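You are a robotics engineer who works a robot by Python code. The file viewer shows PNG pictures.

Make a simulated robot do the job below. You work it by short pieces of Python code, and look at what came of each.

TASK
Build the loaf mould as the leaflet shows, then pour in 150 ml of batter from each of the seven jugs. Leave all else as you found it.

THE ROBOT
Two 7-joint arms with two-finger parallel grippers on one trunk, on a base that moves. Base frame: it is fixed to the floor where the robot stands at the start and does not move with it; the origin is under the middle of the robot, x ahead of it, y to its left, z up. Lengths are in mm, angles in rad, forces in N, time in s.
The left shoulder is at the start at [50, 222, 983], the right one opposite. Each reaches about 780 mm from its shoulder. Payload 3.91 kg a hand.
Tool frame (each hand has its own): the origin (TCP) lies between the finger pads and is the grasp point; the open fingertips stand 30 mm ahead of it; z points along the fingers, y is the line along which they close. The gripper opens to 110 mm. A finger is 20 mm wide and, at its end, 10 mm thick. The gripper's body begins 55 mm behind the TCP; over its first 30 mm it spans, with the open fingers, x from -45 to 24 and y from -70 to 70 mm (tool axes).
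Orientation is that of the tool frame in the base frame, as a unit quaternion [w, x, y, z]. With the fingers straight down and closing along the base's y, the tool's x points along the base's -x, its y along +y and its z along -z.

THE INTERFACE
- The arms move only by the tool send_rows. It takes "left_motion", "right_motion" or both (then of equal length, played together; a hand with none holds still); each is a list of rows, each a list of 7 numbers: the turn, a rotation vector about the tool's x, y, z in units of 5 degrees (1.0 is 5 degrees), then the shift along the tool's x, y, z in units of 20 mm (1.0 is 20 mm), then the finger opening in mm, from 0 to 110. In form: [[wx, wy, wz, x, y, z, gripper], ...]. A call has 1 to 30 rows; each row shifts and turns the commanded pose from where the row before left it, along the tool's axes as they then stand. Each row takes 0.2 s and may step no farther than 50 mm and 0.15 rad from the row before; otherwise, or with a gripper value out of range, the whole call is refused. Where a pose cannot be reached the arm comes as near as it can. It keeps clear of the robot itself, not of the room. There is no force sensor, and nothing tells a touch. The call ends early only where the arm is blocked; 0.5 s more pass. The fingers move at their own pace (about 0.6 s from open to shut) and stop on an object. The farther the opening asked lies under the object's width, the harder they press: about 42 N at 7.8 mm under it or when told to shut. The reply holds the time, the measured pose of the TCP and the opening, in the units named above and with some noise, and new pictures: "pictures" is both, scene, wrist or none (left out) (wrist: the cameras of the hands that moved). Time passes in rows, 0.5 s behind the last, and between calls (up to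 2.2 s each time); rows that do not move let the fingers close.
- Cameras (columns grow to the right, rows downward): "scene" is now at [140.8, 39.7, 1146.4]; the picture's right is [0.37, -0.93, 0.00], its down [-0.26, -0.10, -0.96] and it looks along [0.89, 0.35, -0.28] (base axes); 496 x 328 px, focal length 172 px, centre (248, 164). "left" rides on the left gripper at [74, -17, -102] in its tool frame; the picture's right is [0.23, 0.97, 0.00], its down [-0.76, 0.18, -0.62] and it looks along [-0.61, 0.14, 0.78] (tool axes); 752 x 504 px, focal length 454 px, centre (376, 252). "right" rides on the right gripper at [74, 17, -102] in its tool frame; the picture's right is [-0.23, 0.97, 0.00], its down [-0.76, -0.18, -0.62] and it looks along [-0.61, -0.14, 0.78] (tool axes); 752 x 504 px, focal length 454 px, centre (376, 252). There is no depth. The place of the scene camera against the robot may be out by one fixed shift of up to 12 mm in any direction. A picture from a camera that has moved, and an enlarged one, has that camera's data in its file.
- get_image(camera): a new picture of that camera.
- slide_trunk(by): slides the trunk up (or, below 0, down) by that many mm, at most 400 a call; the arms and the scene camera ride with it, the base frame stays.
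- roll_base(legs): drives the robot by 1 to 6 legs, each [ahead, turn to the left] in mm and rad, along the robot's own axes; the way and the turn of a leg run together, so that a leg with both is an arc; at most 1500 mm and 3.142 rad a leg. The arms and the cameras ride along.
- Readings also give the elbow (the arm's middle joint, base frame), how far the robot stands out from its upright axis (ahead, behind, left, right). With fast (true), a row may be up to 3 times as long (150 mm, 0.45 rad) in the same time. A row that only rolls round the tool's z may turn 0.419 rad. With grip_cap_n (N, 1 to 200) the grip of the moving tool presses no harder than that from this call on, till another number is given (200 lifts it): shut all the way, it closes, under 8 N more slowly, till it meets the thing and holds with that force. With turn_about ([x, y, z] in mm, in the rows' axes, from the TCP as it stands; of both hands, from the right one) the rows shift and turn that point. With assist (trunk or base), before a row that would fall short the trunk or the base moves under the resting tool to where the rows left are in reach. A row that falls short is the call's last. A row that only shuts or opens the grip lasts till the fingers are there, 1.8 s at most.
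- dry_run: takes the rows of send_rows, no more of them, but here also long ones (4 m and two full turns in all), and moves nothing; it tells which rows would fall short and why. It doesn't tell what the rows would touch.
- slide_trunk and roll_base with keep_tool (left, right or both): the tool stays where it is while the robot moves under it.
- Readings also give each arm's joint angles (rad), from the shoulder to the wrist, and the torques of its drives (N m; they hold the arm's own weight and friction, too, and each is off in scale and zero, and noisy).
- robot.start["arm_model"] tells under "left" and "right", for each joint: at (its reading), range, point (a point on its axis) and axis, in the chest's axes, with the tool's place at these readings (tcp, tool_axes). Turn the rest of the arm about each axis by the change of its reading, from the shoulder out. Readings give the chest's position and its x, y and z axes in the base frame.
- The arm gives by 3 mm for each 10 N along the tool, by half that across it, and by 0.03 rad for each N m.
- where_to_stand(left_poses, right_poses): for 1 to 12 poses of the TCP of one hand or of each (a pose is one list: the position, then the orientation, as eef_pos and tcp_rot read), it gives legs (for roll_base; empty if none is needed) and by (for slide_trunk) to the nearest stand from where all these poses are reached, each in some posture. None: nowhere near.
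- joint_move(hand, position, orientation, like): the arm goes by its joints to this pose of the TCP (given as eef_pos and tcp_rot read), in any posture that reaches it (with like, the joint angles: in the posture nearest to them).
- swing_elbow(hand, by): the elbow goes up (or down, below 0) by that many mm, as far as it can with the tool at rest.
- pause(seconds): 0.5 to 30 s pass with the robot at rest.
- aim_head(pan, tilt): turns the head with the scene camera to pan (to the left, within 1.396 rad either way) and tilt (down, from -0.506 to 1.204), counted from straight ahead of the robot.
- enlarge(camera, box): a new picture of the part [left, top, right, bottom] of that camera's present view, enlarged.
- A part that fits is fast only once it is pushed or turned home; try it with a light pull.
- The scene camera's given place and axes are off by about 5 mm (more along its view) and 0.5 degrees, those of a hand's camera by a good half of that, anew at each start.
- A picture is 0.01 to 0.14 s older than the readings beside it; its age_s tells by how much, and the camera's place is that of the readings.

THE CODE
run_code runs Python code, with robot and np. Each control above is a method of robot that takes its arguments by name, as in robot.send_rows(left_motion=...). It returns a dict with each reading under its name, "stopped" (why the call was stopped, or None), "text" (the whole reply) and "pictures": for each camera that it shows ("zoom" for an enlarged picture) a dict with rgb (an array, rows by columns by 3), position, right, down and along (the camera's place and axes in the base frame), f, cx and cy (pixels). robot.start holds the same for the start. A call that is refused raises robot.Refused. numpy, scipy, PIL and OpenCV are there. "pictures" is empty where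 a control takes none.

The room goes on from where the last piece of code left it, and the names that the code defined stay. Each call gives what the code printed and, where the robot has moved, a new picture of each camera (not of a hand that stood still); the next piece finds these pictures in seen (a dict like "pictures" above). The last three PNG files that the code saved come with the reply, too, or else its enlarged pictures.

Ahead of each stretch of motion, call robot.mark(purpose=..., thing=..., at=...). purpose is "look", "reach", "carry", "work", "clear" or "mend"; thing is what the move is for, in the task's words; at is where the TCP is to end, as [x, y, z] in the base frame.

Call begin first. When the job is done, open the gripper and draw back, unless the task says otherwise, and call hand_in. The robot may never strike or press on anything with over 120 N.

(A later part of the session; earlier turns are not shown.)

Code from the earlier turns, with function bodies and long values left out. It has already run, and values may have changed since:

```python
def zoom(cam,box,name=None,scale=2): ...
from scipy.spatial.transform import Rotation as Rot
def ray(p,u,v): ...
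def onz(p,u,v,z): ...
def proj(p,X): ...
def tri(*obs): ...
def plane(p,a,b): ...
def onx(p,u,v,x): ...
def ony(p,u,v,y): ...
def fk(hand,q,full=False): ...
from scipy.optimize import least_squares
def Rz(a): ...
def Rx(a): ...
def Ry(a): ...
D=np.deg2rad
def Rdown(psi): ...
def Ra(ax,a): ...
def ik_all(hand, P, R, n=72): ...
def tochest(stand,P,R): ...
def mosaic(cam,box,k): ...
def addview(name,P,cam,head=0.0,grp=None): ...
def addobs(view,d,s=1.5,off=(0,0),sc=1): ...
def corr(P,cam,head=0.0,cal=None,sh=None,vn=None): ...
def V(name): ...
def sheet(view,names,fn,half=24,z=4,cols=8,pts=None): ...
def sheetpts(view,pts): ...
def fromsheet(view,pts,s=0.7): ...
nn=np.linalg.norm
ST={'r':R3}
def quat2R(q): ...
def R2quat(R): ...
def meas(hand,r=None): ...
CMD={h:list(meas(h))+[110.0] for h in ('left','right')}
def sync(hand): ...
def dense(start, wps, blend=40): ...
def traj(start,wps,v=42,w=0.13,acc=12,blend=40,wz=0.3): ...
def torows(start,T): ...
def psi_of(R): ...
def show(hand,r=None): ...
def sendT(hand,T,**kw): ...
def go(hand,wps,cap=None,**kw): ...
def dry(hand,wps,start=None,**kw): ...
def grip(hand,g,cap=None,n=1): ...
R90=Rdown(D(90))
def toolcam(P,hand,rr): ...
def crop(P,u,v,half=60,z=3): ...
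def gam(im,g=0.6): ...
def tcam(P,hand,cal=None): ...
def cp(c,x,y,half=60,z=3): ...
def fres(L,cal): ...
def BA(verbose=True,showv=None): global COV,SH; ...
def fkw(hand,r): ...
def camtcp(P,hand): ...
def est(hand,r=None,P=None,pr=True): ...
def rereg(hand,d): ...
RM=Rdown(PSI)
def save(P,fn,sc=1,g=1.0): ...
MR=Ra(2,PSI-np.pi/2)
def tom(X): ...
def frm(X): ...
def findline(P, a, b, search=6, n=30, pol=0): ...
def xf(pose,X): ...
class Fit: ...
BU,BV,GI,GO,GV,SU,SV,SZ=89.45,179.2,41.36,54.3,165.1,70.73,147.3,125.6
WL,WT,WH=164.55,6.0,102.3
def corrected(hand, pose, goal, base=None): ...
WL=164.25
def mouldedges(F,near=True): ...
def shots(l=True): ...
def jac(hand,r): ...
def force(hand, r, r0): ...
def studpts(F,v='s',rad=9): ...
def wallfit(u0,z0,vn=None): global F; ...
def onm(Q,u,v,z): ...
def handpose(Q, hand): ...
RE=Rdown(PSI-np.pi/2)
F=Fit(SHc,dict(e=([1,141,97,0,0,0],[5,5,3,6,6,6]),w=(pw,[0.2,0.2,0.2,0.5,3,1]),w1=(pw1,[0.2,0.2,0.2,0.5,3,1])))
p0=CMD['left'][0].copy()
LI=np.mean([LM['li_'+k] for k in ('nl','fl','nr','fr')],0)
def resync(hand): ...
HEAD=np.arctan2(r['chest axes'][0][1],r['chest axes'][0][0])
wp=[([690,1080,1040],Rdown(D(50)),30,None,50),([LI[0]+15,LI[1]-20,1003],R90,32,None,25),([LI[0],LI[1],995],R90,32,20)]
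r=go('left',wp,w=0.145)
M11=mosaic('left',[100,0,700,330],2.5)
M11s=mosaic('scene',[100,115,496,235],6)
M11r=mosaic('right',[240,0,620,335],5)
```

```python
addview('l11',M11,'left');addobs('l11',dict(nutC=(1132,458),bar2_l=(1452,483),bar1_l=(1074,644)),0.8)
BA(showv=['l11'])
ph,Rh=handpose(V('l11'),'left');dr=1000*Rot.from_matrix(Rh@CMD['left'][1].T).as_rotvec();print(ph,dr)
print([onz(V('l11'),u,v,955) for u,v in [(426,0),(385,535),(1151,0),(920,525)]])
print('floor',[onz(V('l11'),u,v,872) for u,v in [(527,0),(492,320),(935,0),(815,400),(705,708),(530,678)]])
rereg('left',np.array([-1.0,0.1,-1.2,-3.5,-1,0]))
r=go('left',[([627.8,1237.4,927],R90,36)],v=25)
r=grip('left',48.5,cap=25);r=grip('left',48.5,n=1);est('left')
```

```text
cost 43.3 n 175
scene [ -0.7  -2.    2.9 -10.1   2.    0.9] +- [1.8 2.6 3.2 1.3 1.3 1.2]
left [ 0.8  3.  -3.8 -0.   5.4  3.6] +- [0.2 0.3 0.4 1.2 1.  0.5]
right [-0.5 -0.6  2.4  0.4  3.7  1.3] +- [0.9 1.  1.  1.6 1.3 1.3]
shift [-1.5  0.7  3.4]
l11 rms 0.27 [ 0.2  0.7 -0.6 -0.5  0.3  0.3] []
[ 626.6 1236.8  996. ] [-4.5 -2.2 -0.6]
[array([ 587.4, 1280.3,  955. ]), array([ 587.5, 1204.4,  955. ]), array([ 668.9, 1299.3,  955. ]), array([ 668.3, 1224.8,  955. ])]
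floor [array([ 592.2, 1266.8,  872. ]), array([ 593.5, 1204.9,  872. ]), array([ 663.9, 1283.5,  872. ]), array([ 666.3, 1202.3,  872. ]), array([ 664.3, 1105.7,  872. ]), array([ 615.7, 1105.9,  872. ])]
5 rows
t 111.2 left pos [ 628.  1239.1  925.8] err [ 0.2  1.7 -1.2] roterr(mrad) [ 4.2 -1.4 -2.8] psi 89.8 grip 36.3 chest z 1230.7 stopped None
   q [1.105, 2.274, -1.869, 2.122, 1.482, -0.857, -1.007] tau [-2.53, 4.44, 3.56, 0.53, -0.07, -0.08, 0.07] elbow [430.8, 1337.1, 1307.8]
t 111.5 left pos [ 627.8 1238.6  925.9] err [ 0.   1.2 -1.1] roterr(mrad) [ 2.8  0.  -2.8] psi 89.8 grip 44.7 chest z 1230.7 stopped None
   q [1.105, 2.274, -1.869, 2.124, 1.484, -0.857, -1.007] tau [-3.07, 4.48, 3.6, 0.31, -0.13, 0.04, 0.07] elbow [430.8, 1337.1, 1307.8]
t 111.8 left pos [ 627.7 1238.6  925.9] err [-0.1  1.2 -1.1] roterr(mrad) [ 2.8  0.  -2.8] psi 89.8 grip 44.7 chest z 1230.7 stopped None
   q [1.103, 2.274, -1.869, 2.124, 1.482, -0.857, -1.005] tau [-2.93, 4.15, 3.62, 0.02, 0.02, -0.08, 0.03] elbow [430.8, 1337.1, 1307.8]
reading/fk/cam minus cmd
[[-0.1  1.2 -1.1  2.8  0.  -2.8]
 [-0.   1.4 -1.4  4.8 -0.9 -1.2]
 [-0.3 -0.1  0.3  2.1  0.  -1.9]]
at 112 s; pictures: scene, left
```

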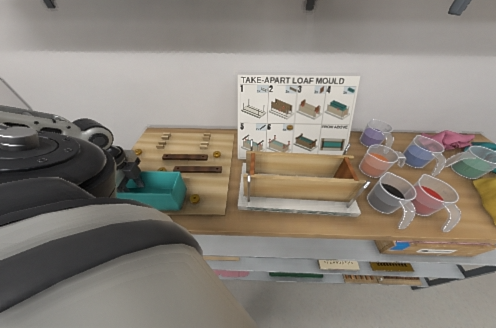

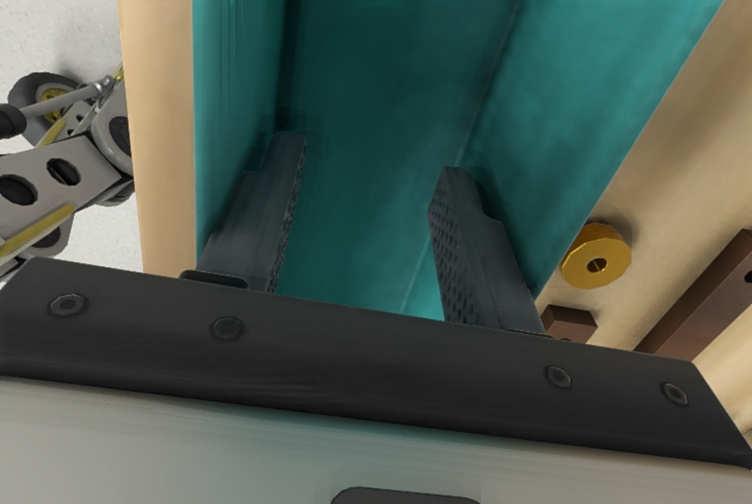

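```python
p0=CMD['left'][0].copy();tg=frm([0,-0.5,93.6+6+57.5])
robot.mark(purpose='carry',thing='liner of the loaf mould',at=[float(tg[0]),float(tg[1]),943])
CMD['left'][2]=52
Ma=mosaic('scene',[105,160,205,220],5)
r=go('left',[(p0+[0,0,25],None,52)],v=10,acc=6);est('left')
Mb=mosaic('scene',[105,160,205,220],5);save(np.hstack([Ma['rgb'],Mb['rgb']]),'a.png',1.5)
wp=[([675,1195,1000],R90,52,None,30),([692,1075,1080],RM,52,None,50),([tg[0],tg[1],1080],RM,52,None,25),(tg,RM,52,12)]
rr=dry('left',wp,v=36)
```

```text
4 rows
t 112.9 left pos [ 627.7 1238.3  951.2] err [-0.1  0.9 -0.8] roterr(mrad) [ 4.2  1.4 -2.8] psi 89.8 grip 45.9 chest z 1230.7 stopped None
   q [1.084, 2.328, -1.785, 2.159, 1.539, -0.916, -1.038] tau [-3.12, 4.71, 4.56, -0.34, 0.08, -0.19, -0.01] elbow [423.6, 1332.5, 1318.6]
reading/fk/cam minus cmd
[[-0.1  0.9 -0.8  4.2  1.4 -2.8]
 [-0.3  0.2 -2.4  4.6  0.3 -2.6]
 [-0.7 -0.1 -0.1  3.3 -0.4 -1. ]]
21 rows: every row is in reach
at 114 s; pictures: scene, left, a.png
```

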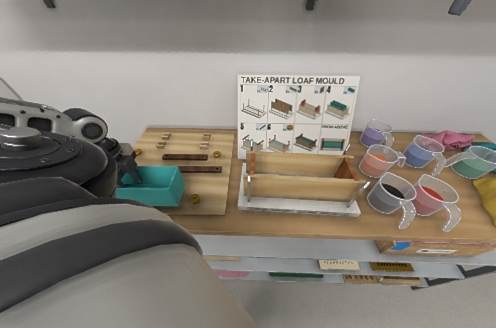

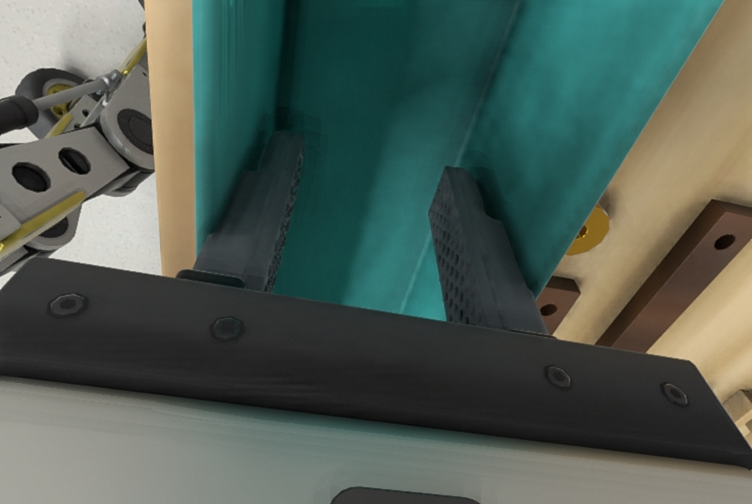

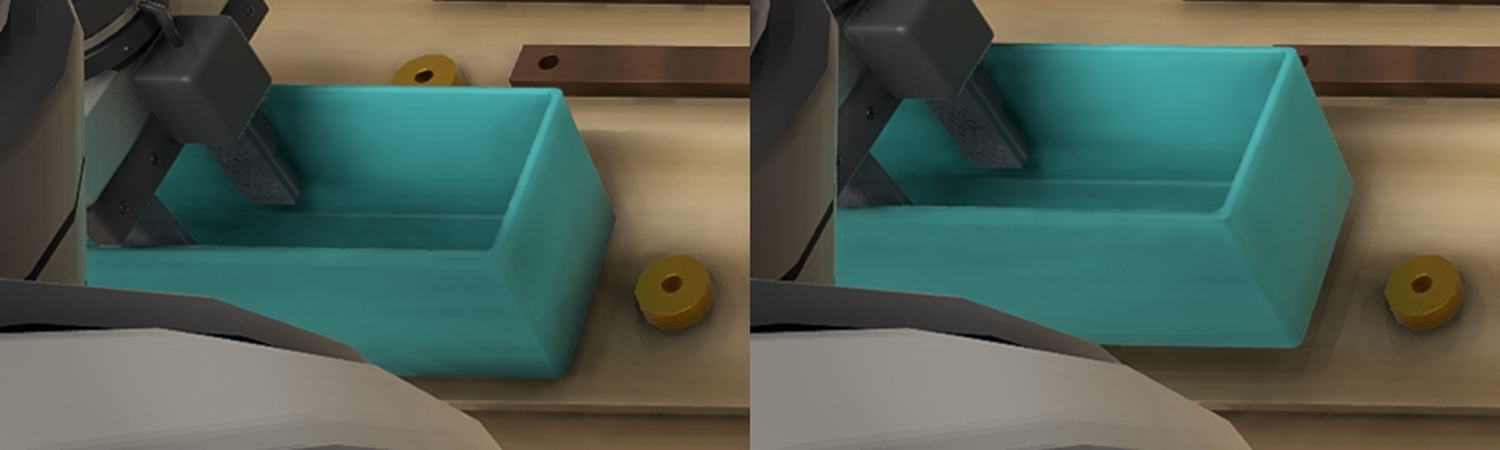

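```python
r=go('left',wp,v=36);est('left')
def shots2(lbox=[100,0,752,330],lk=2):
    return dict(s=corr(mosaic('scene',[228,125,380,222],6),'scene',HEAD),r=corr(mosaic('right',[365,0,620,190],5),'right'),l=corr(mosaic('left',lbox,lk),'left'))
SHf=shots2();save(SHf['s'],'a.png',2);save(SHf['r'],'b.png');save(SHf['l'],'c.png')
```

```text
21 rows
t 120.4 left pos [ 681.4  747.9 1041.1] err [ 3.2  1.4 -1.4] roterr(mrad) [5.7 2.7 2.8] psi 87.4 grip 45.9 chest z 1229.9 stopped None
   q [1.379, 0.726, -1.309, 1.698, 1.445, -1.724, 0.058] tau [13.65, 0.61, 6.12, 1.15, 0.0, -0.04, 0.0] elbow [689.4, 1034.2, 1190.2]
reading/fk/cam minus cmd
[[ 3.2  1.4 -1.4  5.7  2.7  2.8]
 [ 2.7  0.9 -2.1  4.1  0.4  3.3]
 [ 1.4  1.4 -0.5  6.7  1.2  4.4]]
at 123 s; pictures: scene, left, a.png, b.png, c.png
```

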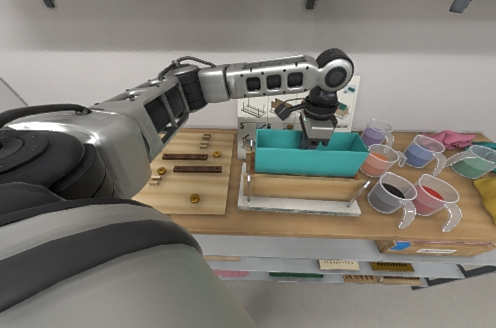

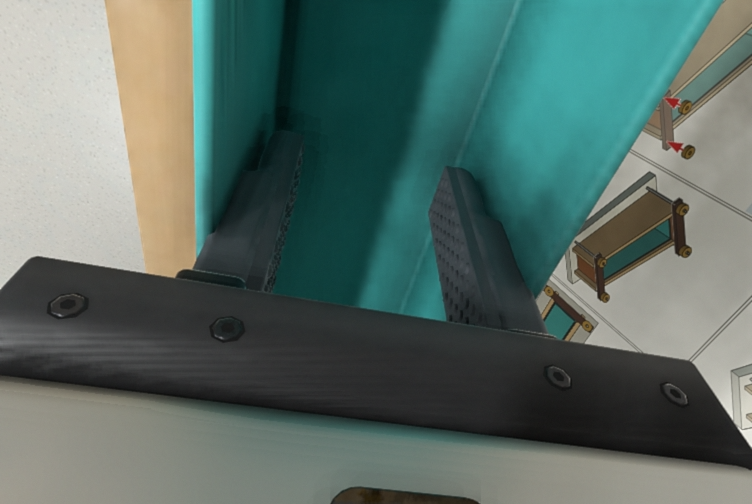

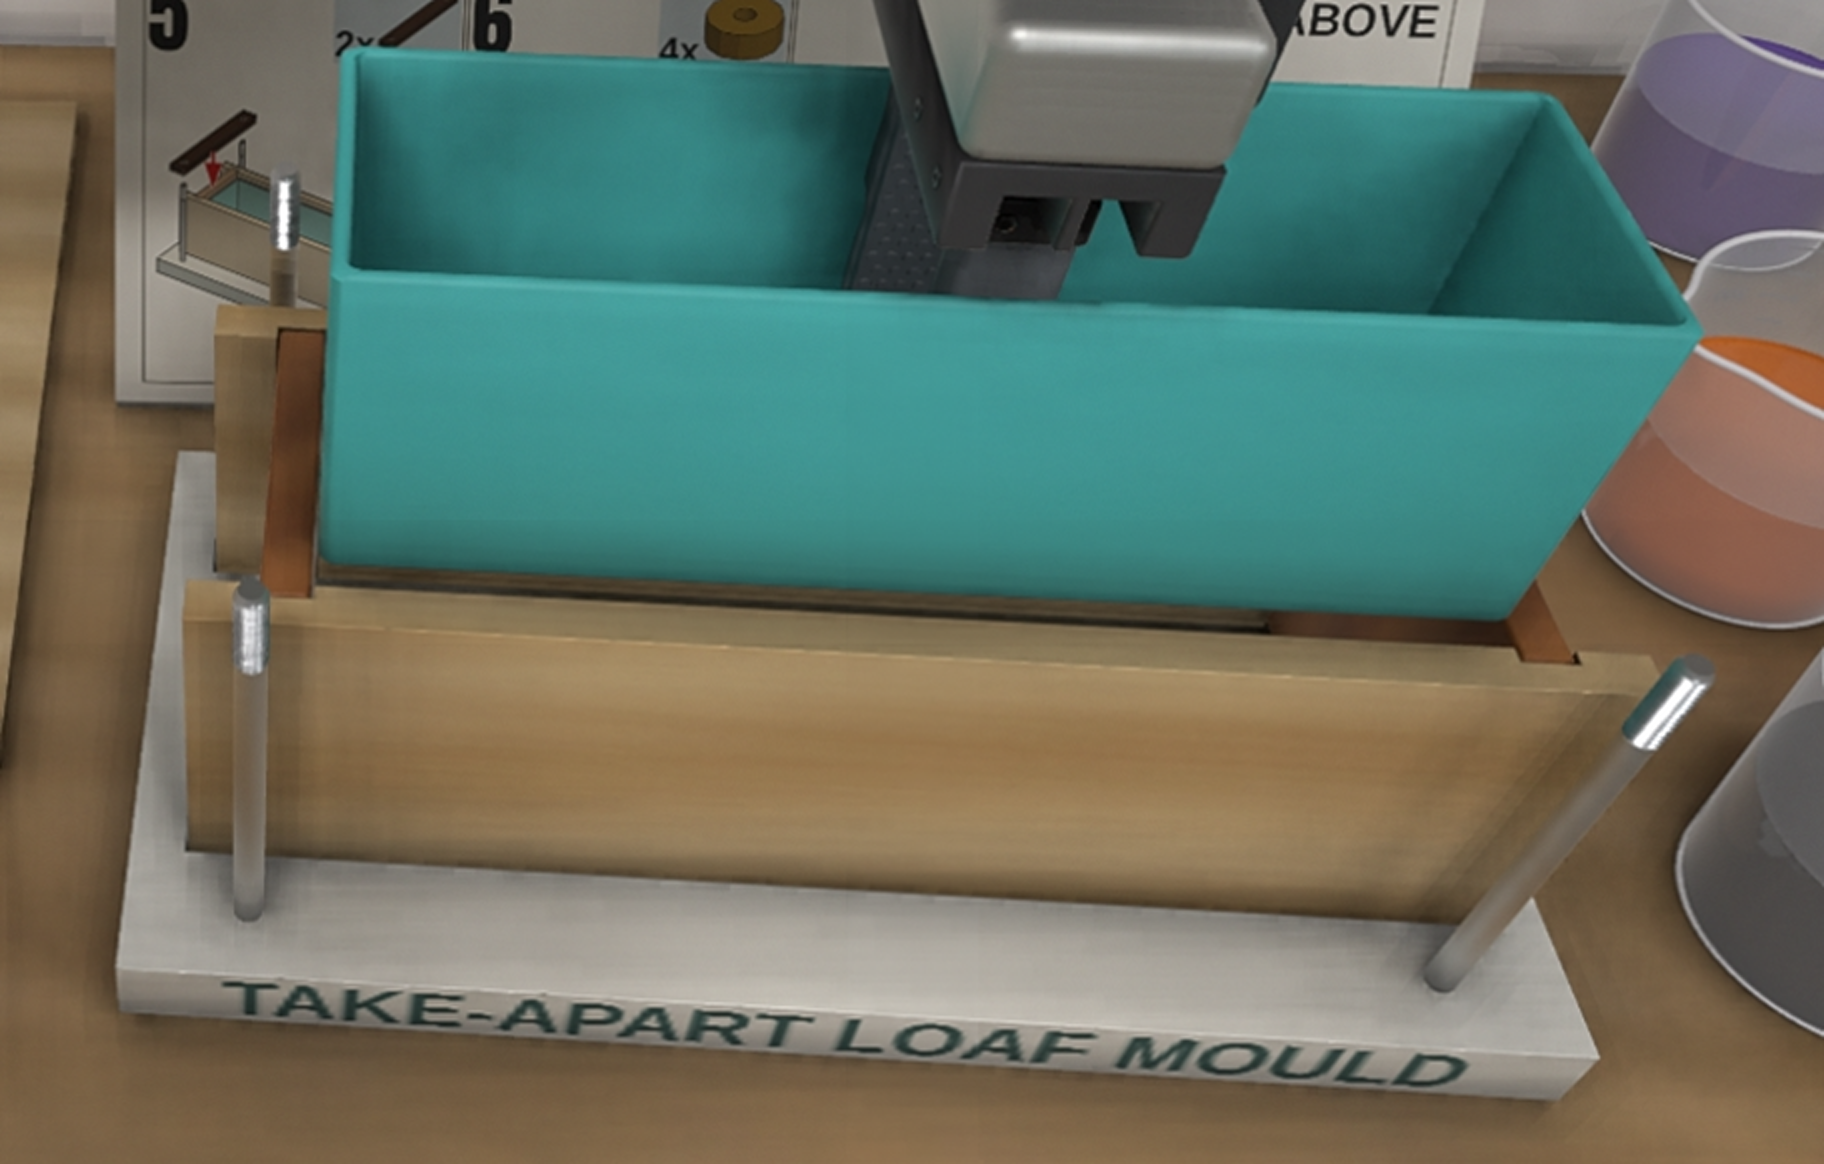

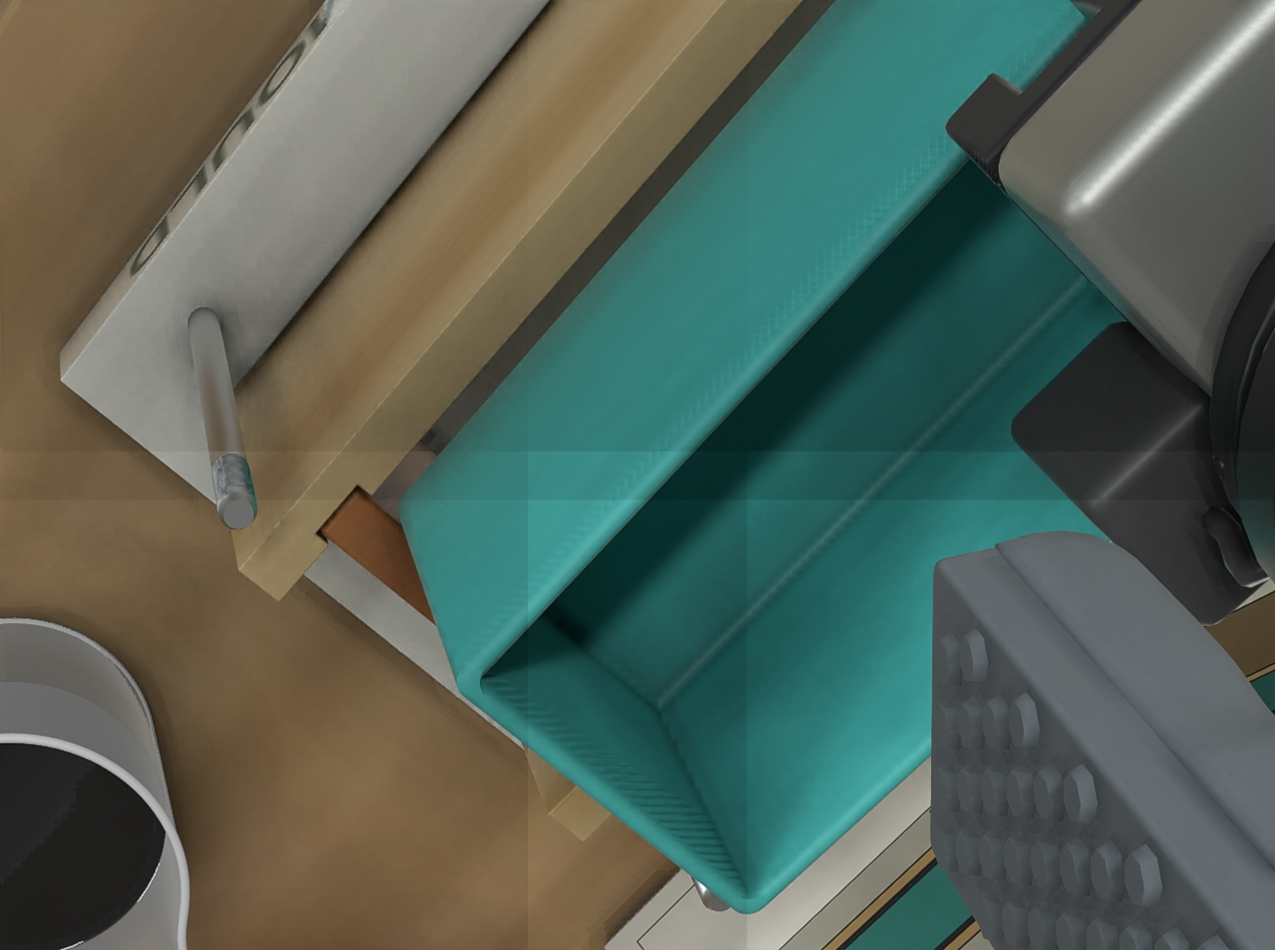

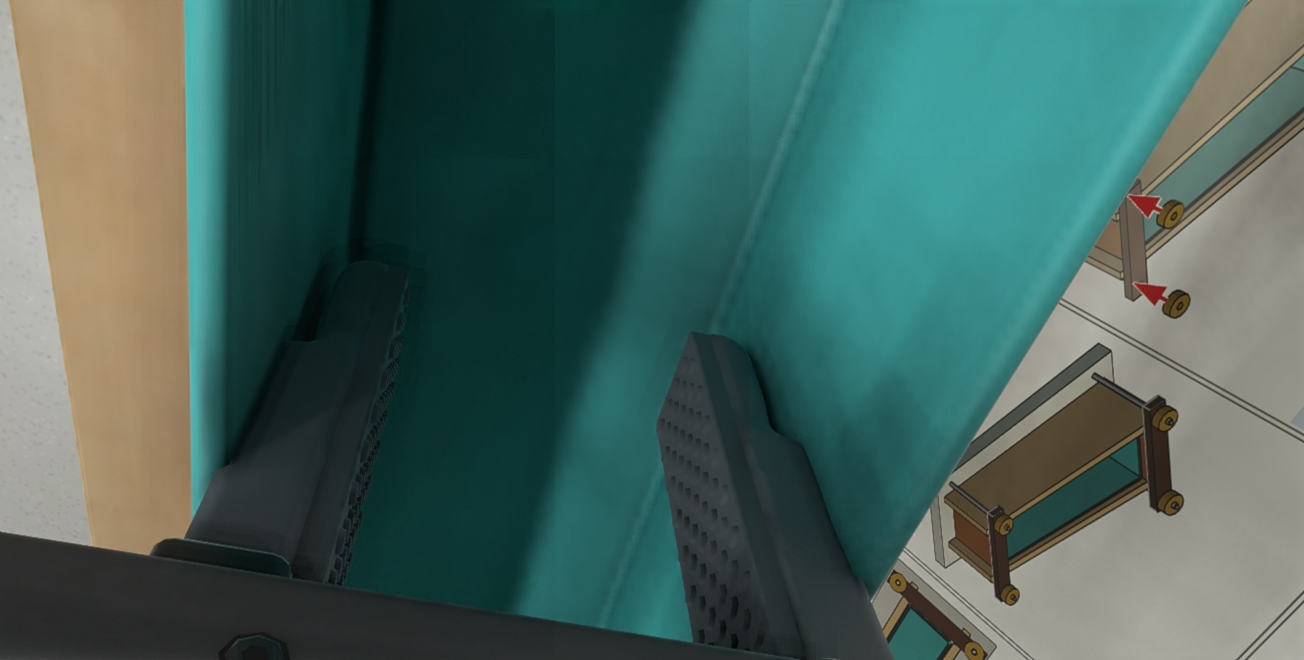

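```python
class Fit2(Fit):
    def __init__(s,*a): super().__init__(*a);s.rad={};s.dims={}
    def edge(s,v,o,A,B,*a,r=0,**k):
        n=len(s.E);super().edge(v,o,A,B,*a,**k)
        if len(s.E)>n: s.rad[n]=r
    def sil(s,v,o,A,B,r,px,search=3,sig=0.5):
        # rounded edge with axis A-B; sign r: silhouette lies on the side given by px
        s.edge(v,o,A,B,search,sig,px=px,r=r)
    def solve(s,pr=True):
        vs=list(s.views);os_=list(s.objs)
        def un(x): return {v:x[6*i:6*i+6] for i,v in enumerate(vs)},{o:x[6*(len(vs)+i):6*(len(vs)+i)+6] for i,o in enumerate(os_)}
        def res(x):
            vn,po=un(x);C={v:s.cam(v,vn[v]) for v in vs};out=[]
            for i,(v,o,A,B,p,q,sg) in enumerate(s.E):
                Aw,Bw=s.W(o,[A,B],po);r=s.rad.get(i,0)
                if r:
                    n_=np.cross(Bw-Aw,Aw-C[v]['position']);n_/=nn(n_);ctr=s.W(o,s.ctr.get(o,[0,0,40]),po)
                    if s.out.get(i) is not None: sgn=np.sign(n_@(MR@s.out[i]))
                    else: sgn=np.sign(n_@(Aw-ctr))
                    Aw=Aw+sgn*r*n_;Bw=Bw+sgn*r*n_
                a,b=proj(C[v],np.array([Aw,Bw]));d=(b-a)/nn(b-a);nr=np.array([-d[1],d[0]]);out+=[(p-a)@nr/sg,(q-a)@nr/sg]
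            for v,o,X,uv,sg in s.Pt: out+=list((proj(C[v],s.W(o,X,po))-uv)/sg)
            for v in vs: out+=list(vn[v]/s.vsig[v])
            for o in os_: out+=list((po[o]-s.objs[o][0])/np.array(s.objs[o][1]))
            return np.array(out)
        f=least_squares(res,np.concatenate([s.vn[v] for v in vs]+[s.pose[o] for o in os_]),loss='soft_l1',f_scale=1.5,x_scale='jac')
        s.vn,s.pose=un(f.x);sd=un(np.sqrt(np.diag(np.linalg.pinv(f.jac.T@f.jac))))[1];s.cost=f.cost
        if pr:
            for v in vs: print(v,s.vn[v])
            for o in os_: print(o,np.round(s.pose[o],2).tolist(),'+-',np.round(sd[o],2).tolist())
            for i,e in enumerate(s.E+s.Pt):
                rr=f.fun[2*i:2*i+2]
                if np.abs(rr).max()>2: print('  big',e[0],e[1],e[2],e[3],rr*e[-1])
    ctr={};out={}
def linerfit(LU,LV,LH,rr=2.2,pr=True):
    global F
    F=Fit2(SHf,dict(li=([2,0,99,0,0,0],[5,5,3,10,10,10]),w=([-47.83,-0.45,-8.65,0,3,0],[0.3,0.3,0.2,0.5,8,2]),w1=([47.8,-0.4,-8.7,0,0,0],[0.3,0.3,0.2,0.5,5,2])))
    F.point('s',None,[-SU,SV,SZ],251/2,587/2);F.point('s',None,[-SU,-SV,SZ],1694/2,665/2);F.point('s',None,[SU,SV,SZ],287/2,177/2,1);F.point('r',None,[-SU,-SV,SZ],236,510,1);F.point('r',None,[-BU,-BV,0],61,380);F.point('s',None,[-BU,-BV,0],1600/2,1057/2);F.point('s',None,[BU,BV,0],176/2,452/2)
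    F.solve(False)
    F.edge('s',None,[-GO,-120,0],[-GO,130,0],3);F.edge('s',None,[-85,BV,0],[80,BV,0],3);F.edge('r',None,[-85,-BV,0],[-55,-BV,0],4);F.edge('r',None,[-15,-BV,0],[15,-BV,0],4);F.edge('r',None,[-GO,-130,0],[-GO,0,0],4)
    F.edge('s','w',[WT,-125,WH],[WT,125,WH],3);F.edge('r','w',[WT,-125,WH],[WT,25,WH],4);F.edge('s','w',[-WT,WL,30],[-WT,WL,WH-5],3);F.edge('r','w',[-WT,-WL,WH],[WT,-WL,WH],4)
    F.edge('s','w1',[WT,140,WH],[WT,163,WH],3);F.edge('r','w1',[-WT,-WL,WH],[WT,-WL,WH],4)
    a,b,h0,h1=LU-rr,LV-rr,rr,LH-rr
    F.sil('s','li',[-a,-b,h0],[-a,b,h0],rr,[(350/2,565/2),(1490/2,620/2)]);F.sil('s','li',[a,-b,h1],[a,b,h1],rr,[(370/2,48/2),(880/2,68/2)]);F.sil('s','li',[a,-b,h1],[a,b,h1],rr,[(1280/2,83/2),(1535/2,92/2)])
    F.sil('s','li',[-a,b,h0],[-a,b,h1],rr,[(330/2,300/2),(319/2,545/2)]);F.sil('s','li',[-a,b,h1],[a,b,h1],rr,[(342/2,65/2),(332/2,265/2)]);F.sil('s','li',[-a,-b,h0],[-a,-b,h1],rr,[(1695/2,348/2),(1520/2,603/2)]);F.sil('s','li',[-a,-b,h1],[a,-b,h1],rr,[(1560/2,105/2),(1695/2,320/2)])
    F.sil('r','li',[-a,-b,h0],[-a,b,h0],rr,[(412,484),(825,10)]);F.sil('r','li',[-a,-b,h0],[-a,-b,h1],rr,[(403,525),(456,680)]);F.sil('r','li',[-a,-b,h1],[a,-b,h1],rr,[(470,704),(730,906)]);F.sil('r','li',[a,-b,h1],[a,b,h1],rr,[(772,900),(925,761)])
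    F.solve(pr)
    return F.cost
for dims in [(40.5,134.3,87.5),(41,134.3,87.5),(40.5,134.8,87.5),(40.5,134.3,88.5),(41,134.8,88.5)]:
    print(dims,round(linerfit(*dims,pr=False),1),np.round(F.pose['li'],2))
linerfit(41,134.8,88.5)
print([onm(F.cam('s'),u/2,v/2,92.5) for u,v in [(322,332),(310,597),(1522,661)]],[onm(F.cam('r'),u,v,92.5) for u,v in [(365,490),(398,521)]])
```

```text
(40.5, 134.3, 87.5) 41.4 [ 1.9  0.3 97.6  3.1 13.4  5.4]
(41, 134.3, 87.5) 50.7 [ 2.9  0.1 96.7  2.5 10.9  4.9]
(40.5, 134.8, 87.5) 57.9 [ 2.1  0.5 97.3  3.2 14.9  5.4]
(40.5, 134.3, 88.5) 36.5 [ 2.4  0.2 96.4  2.4 10.8  4.5]
(41, 134.8, 88.5) 61.4 [ 3.6  0.1 95.1  2.1 12.4  4. ]
s [-0.7  0.8  0.1  0.9  2.6  0.1]
r [-0.4  2.6 -2.5  2.6  2.7 -0.5]
l [ 0. -0.  0.  0.  0.  0.]
li [3.64, 0.09, 95.13, 2.07, 12.42, 3.97] +- [0.25, 0.23, 0.39, 2.15, 4.27, 1.65]
w [-47.82, -0.54, -8.69, 0.01, 7.97, 0.33] +- [0.28, 0.12, 0.19, 0.49, 3.33, 1.23]
w1 [47.79, -0.55, -8.69, 0.02, -0.37, -0.12] +- [0.28, 0.15, 0.19, 0.5, 4.0, 1.83]
  big s li [ -38.8 -132.6   86.3] [  38.8 -132.6   86.3] [2.8 1.2]
  big r li [ -38.8 -132.6    2.2] [ -38.8 -132.6   86.3] [-4.3 -3.3]
  big s None [-70.7 147.3 125.6] [125.5 293.5] [0.7 1.5]
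  big s None [ -70.7 -147.3  125.6] [847.  332.5] [ 1.8 -0. ]
  big s None [ 70.7 147.3 125.6] [143.5  88.5] [-0.4 -3.6]
  big r None [ -70.7 -147.3  125.6] [236. 510.] [ 2.5 -0.3]
[array([ 46. , 136.1,  92.5]), array([-43.9, 135.5,  92.5]), array([ -44.2, -136.3,   92.5])] [array([ -42.5, -135.3,   92.5]), array([ -32.3, -135.9,   92.5])]
at 123 s; pictures: none, as the robot has not moved
```

```python
linerfit(40.5,134.3,88.5,pr=False);E0=list(F.E);F.Pt=[p for p in F.Pt if not(p[2][0]==SU and p[2][1]==SV)]
def setd(LU,LV,LH,rr):
    F.E=[]
    for i,e in enumerate(E0):
        if e[1]=='li':
            f=lambda X:np.array([np.sign(X[0])*(LU-rr),np.sign(X[1])*(LV-rr),rr if X[2]<40 else LH-rr])
            e=e[:2]+(f(e[2]),f(e[3]))+e[4:];F.rad[i]=rr
        F.E.append(e)
    F.solve(False);return F.cost
from scipy.optimize import minimize
o=minimize(lambda x:setd(*x)+0.5*((x[3]-2.2)/0.7)**2+0.5*((x[0]-40.4)/0.3)**2,[40.3,134,88,2.2],method='Powell',options=dict(maxfev=120,xtol=0.05,ftol=0.02));print(np.round(o.x,2),o.fun);setd(*o.x);F.solve()
```

```text
[ 40.1 134.1  90.1   3.5] 19.930167990536724
s [ 0.3  0.4 -0.4  0.2  1.1  0.2]
r [ 0.6 -0.   2.   1.   1.4 -0.7]
l [ 0.  0.  0.  0.  0. -0.]
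li [1.52, 0.12, 96.41, 1.55, 7.48, 3.9] +- [0.23, 0.17, 0.33, 1.61, 2.94, 1.36]
w [-47.81, -0.34, -8.68, -0.02, 4.54, -0.43] +- [0.28, 0.11, 0.18, 0.49, 3.18, 1.09]
w1 [47.82, -0.37, -8.69, 0.01, 0.3, -0.3] +- [0.28, 0.14, 0.19, 0.5, 3.97, 1.84]
  big s None [-70.7 147.3 125.6] [125.5 293.5] [0.  1.8]
  big r None [ -70.7 -147.3  125.6] [236. 510.] [2.5 1.5]
at 123 s; pictures: none, as the robot has not moved
```

```python
robot.mark(purpose='work',thing='liner into the loaf mould',at=[678,747,943])
rfree=ST['r'];d0=est('left',pr=False)
p,R=corrected('left',[1.7,0.1,97,2.5,4,4],[0.45,-0.15,95.5,0,0,0.5])
r=go('left',[(p,R,52,3,0),(p+[0,0,-8],R,52,3)],v=3,acc=3);d=est('left')-d0;print(d);force('left',r,rfree)
if d[2]<2.5:
    r=go('left',[(p+[0,0,-70],R,52)],v=12,acc=5);d=est('left')-d0;print(d)
SHg=shots2();save(SHg['s'],'a.png',2);save(SHg['r'],'b.png');save(SHg['l'],'c.png')
```

```text
4 rows
t 124.2 left pos [ 679.3  748.3 1032. ] err [ 2.6  1.8 -1. ] roterr(mrad) [8.4 6.6 6.3] psi 87.4 grip 45.9 chest z 1229.9 stopped None
   q [1.36, 0.726, -1.316, 1.705, 1.429, -1.707, 0.063] tau [13.6, 0.02, 6.0, 1.34, 0.0, -0.04, 0.07] elbow [691.9, 1033.7, 1184.0]
reading/fk/cam minus cmd
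[[ 2.6  1.8 -1.   8.4  6.6  6.3]
 [ 2.   0.9 -2.3  6.7  3.7  6.2]
 [-0.2 -0.1 -1.5  8.3  3.8  3.7]]
[-1.  -0.3 -0.3  2.4  3.2  1.9]
F [-1.  -1.3 -0.1] M [0.24, -0.18, 0.07]
7 rows
t 126.1 left pos [679.2 746.6 968.6] err [ 2.5  0.1 -2.4] roterr(mrad) [8.4 6.6 6.3] psi 87.4 grip 45.9 chest z 1229.9 stopped None
   q [1.246, 0.717, -1.363, 1.674, 1.33, -1.59, 0.042] tau [13.72, 0.16, 5.99, 1.58, 0.08, -0.05, 0.08] elbow [682.9, 1034.8, 1158.5]
reading/fk/cam minus cmd
[[ 2.5  0.1 -2.4  8.4  6.6  6.3]
 [ 1.4  0.4 -3.4  7.   5.7  5. ]
 [ 0.5 -0.4 -2.2  5.7  3.8  3.2]]
[-1.  -1.2 -1.3  1.7  3.8  1.3]
at 129 s; pictures: scene, left, a.png, b.png, c.png
```

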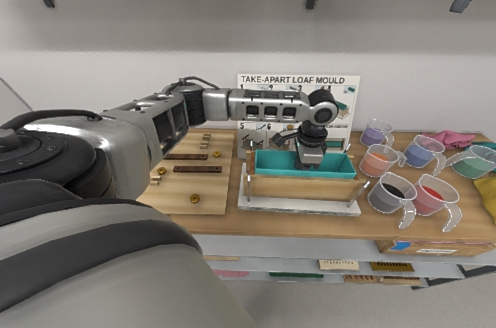

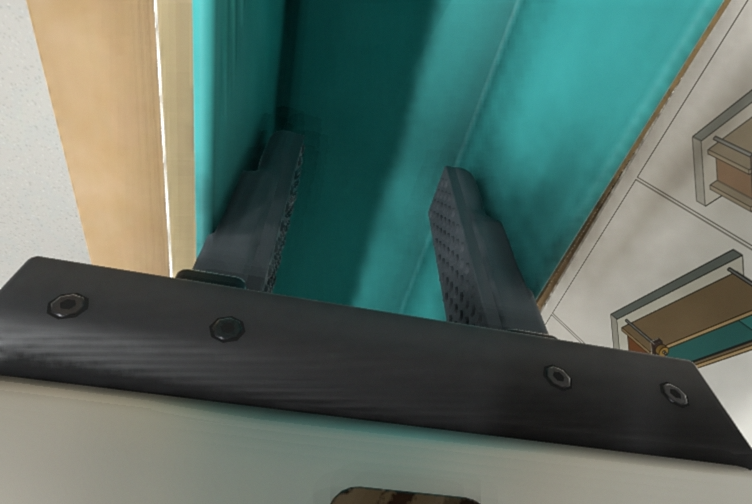

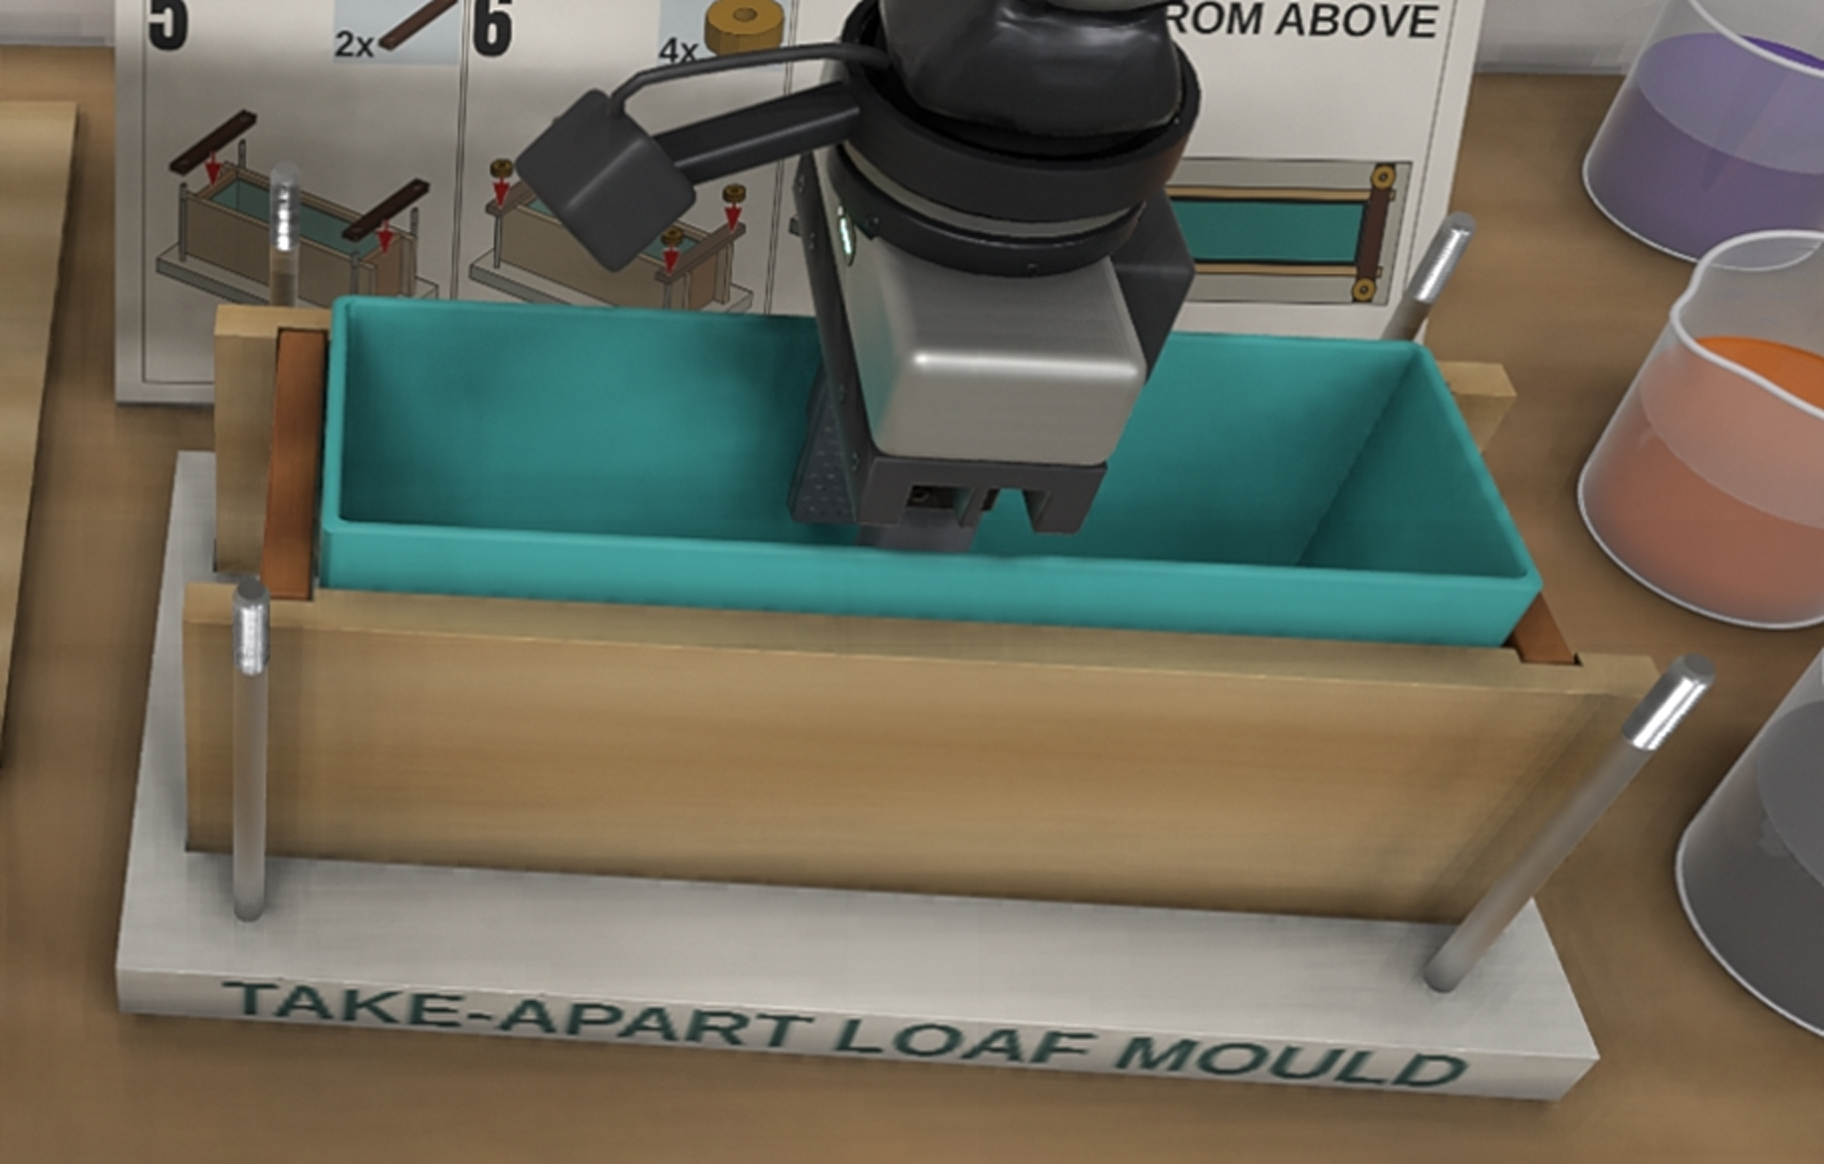

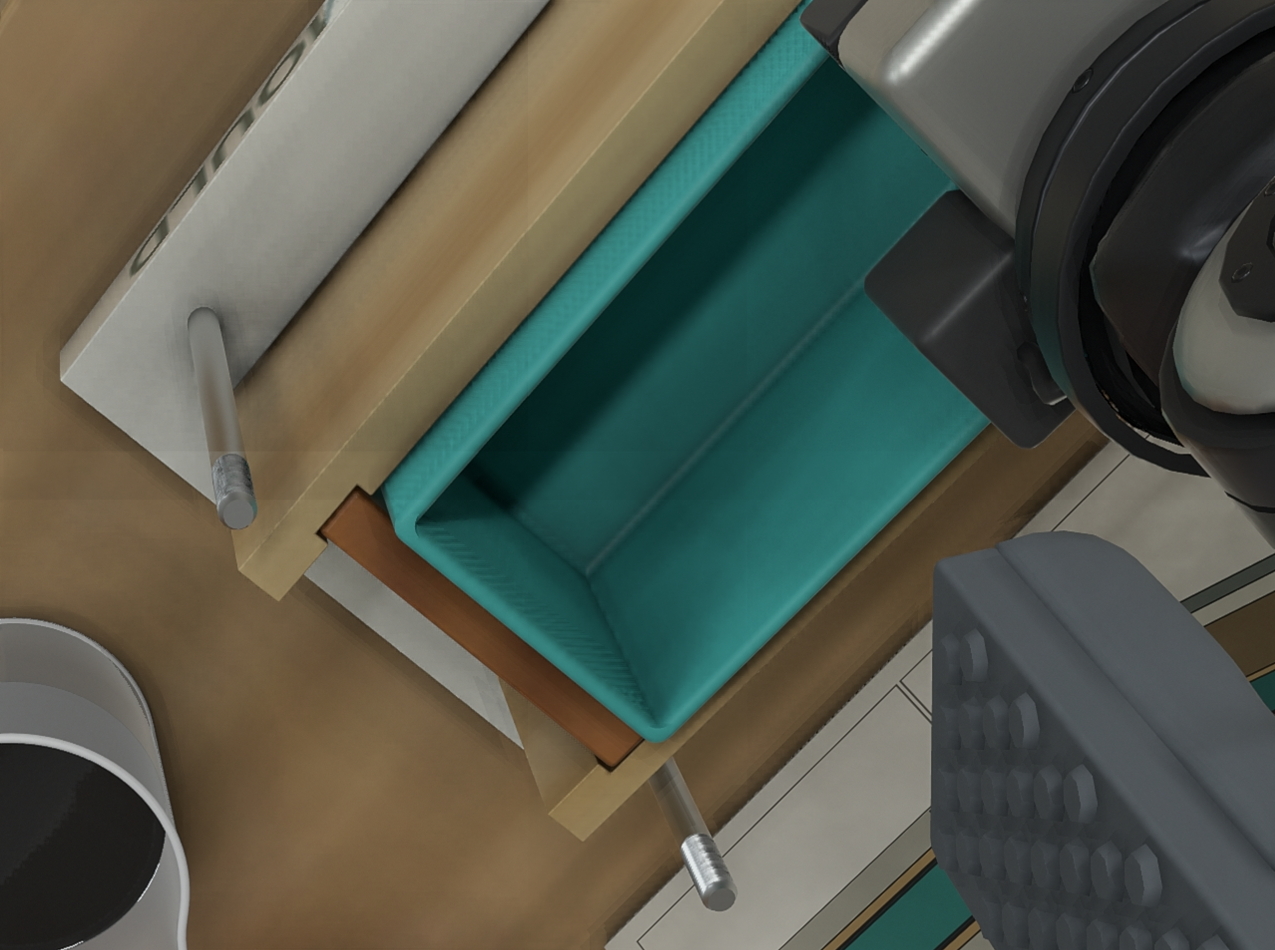

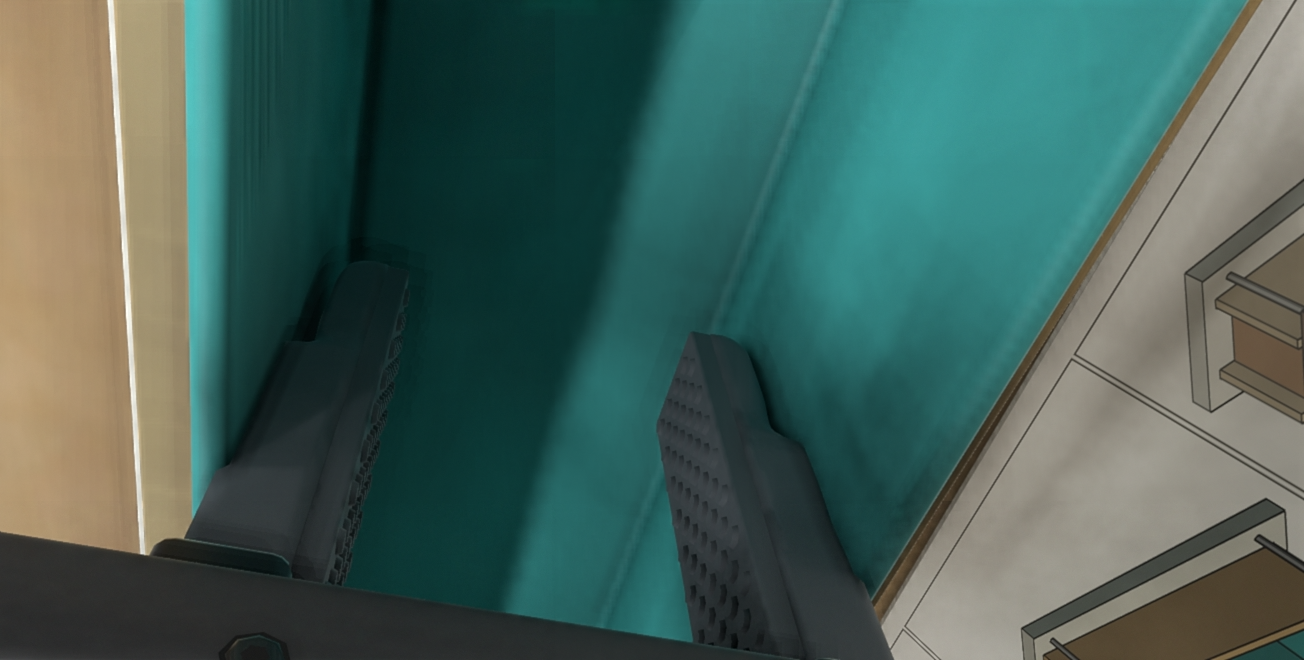

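```python
pc=CMD['left'][0].copy();Rn=Rot.from_rotvec([-0.004,-0.005,-0.002]).as_matrix()@CMD['left'][1]
r=go('left',[(pc+[0.5,0,-10],Rn,52,8,0),(pc+[0.5,0,-20],Rn,52,8,0),(pc+[0.5,0,-30],Rn,52,4)],v=8,acc=5);d=est('left')-d0;print(d);force('left',r,rfree)
SHg=dict(s=corr(mosaic('scene',[228,125,380,222],6),'scene',HEAD),r=corr(mosaic('right',[365,0,620,190],5),'right'));save(SHg['s'],'a.png',2);save(SHg['r'],'b.png')
```

```text
6 rows
t 132.2 left pos [678.4 746.2 942.5] err [ 1.2 -0.3  1.5] roterr(mrad) [ 9.5  6.  -0.2] psi 86.9 grip 45.9 chest z 1231.7 stopped None
   q [1.203, 0.703, -1.381, 1.644, 1.288, -1.541, 0.024] tau [10.14, -0.07, 3.65, 1.04, -0.09, 0.18, 0.03] elbow [682.1, 1033.6, 1146.8]
reading/fk/cam minus cmd
[[ 1.2 -0.3  1.5  9.5  6.  -0.2]
 [ 1.2 -1.7  3.7  8.6  6.5 -0.2]
 [ 0.4 -1.8  3.7 10.   5.6  1.8]]
[-1.6 -2.5  4.3  4.   4.6 -3. ]
F [-1.9 -0.6 -8.7] M [-0.1, -0.44, 0.03]
at 134 s; pictures: scene, left, a.png, b.png
```

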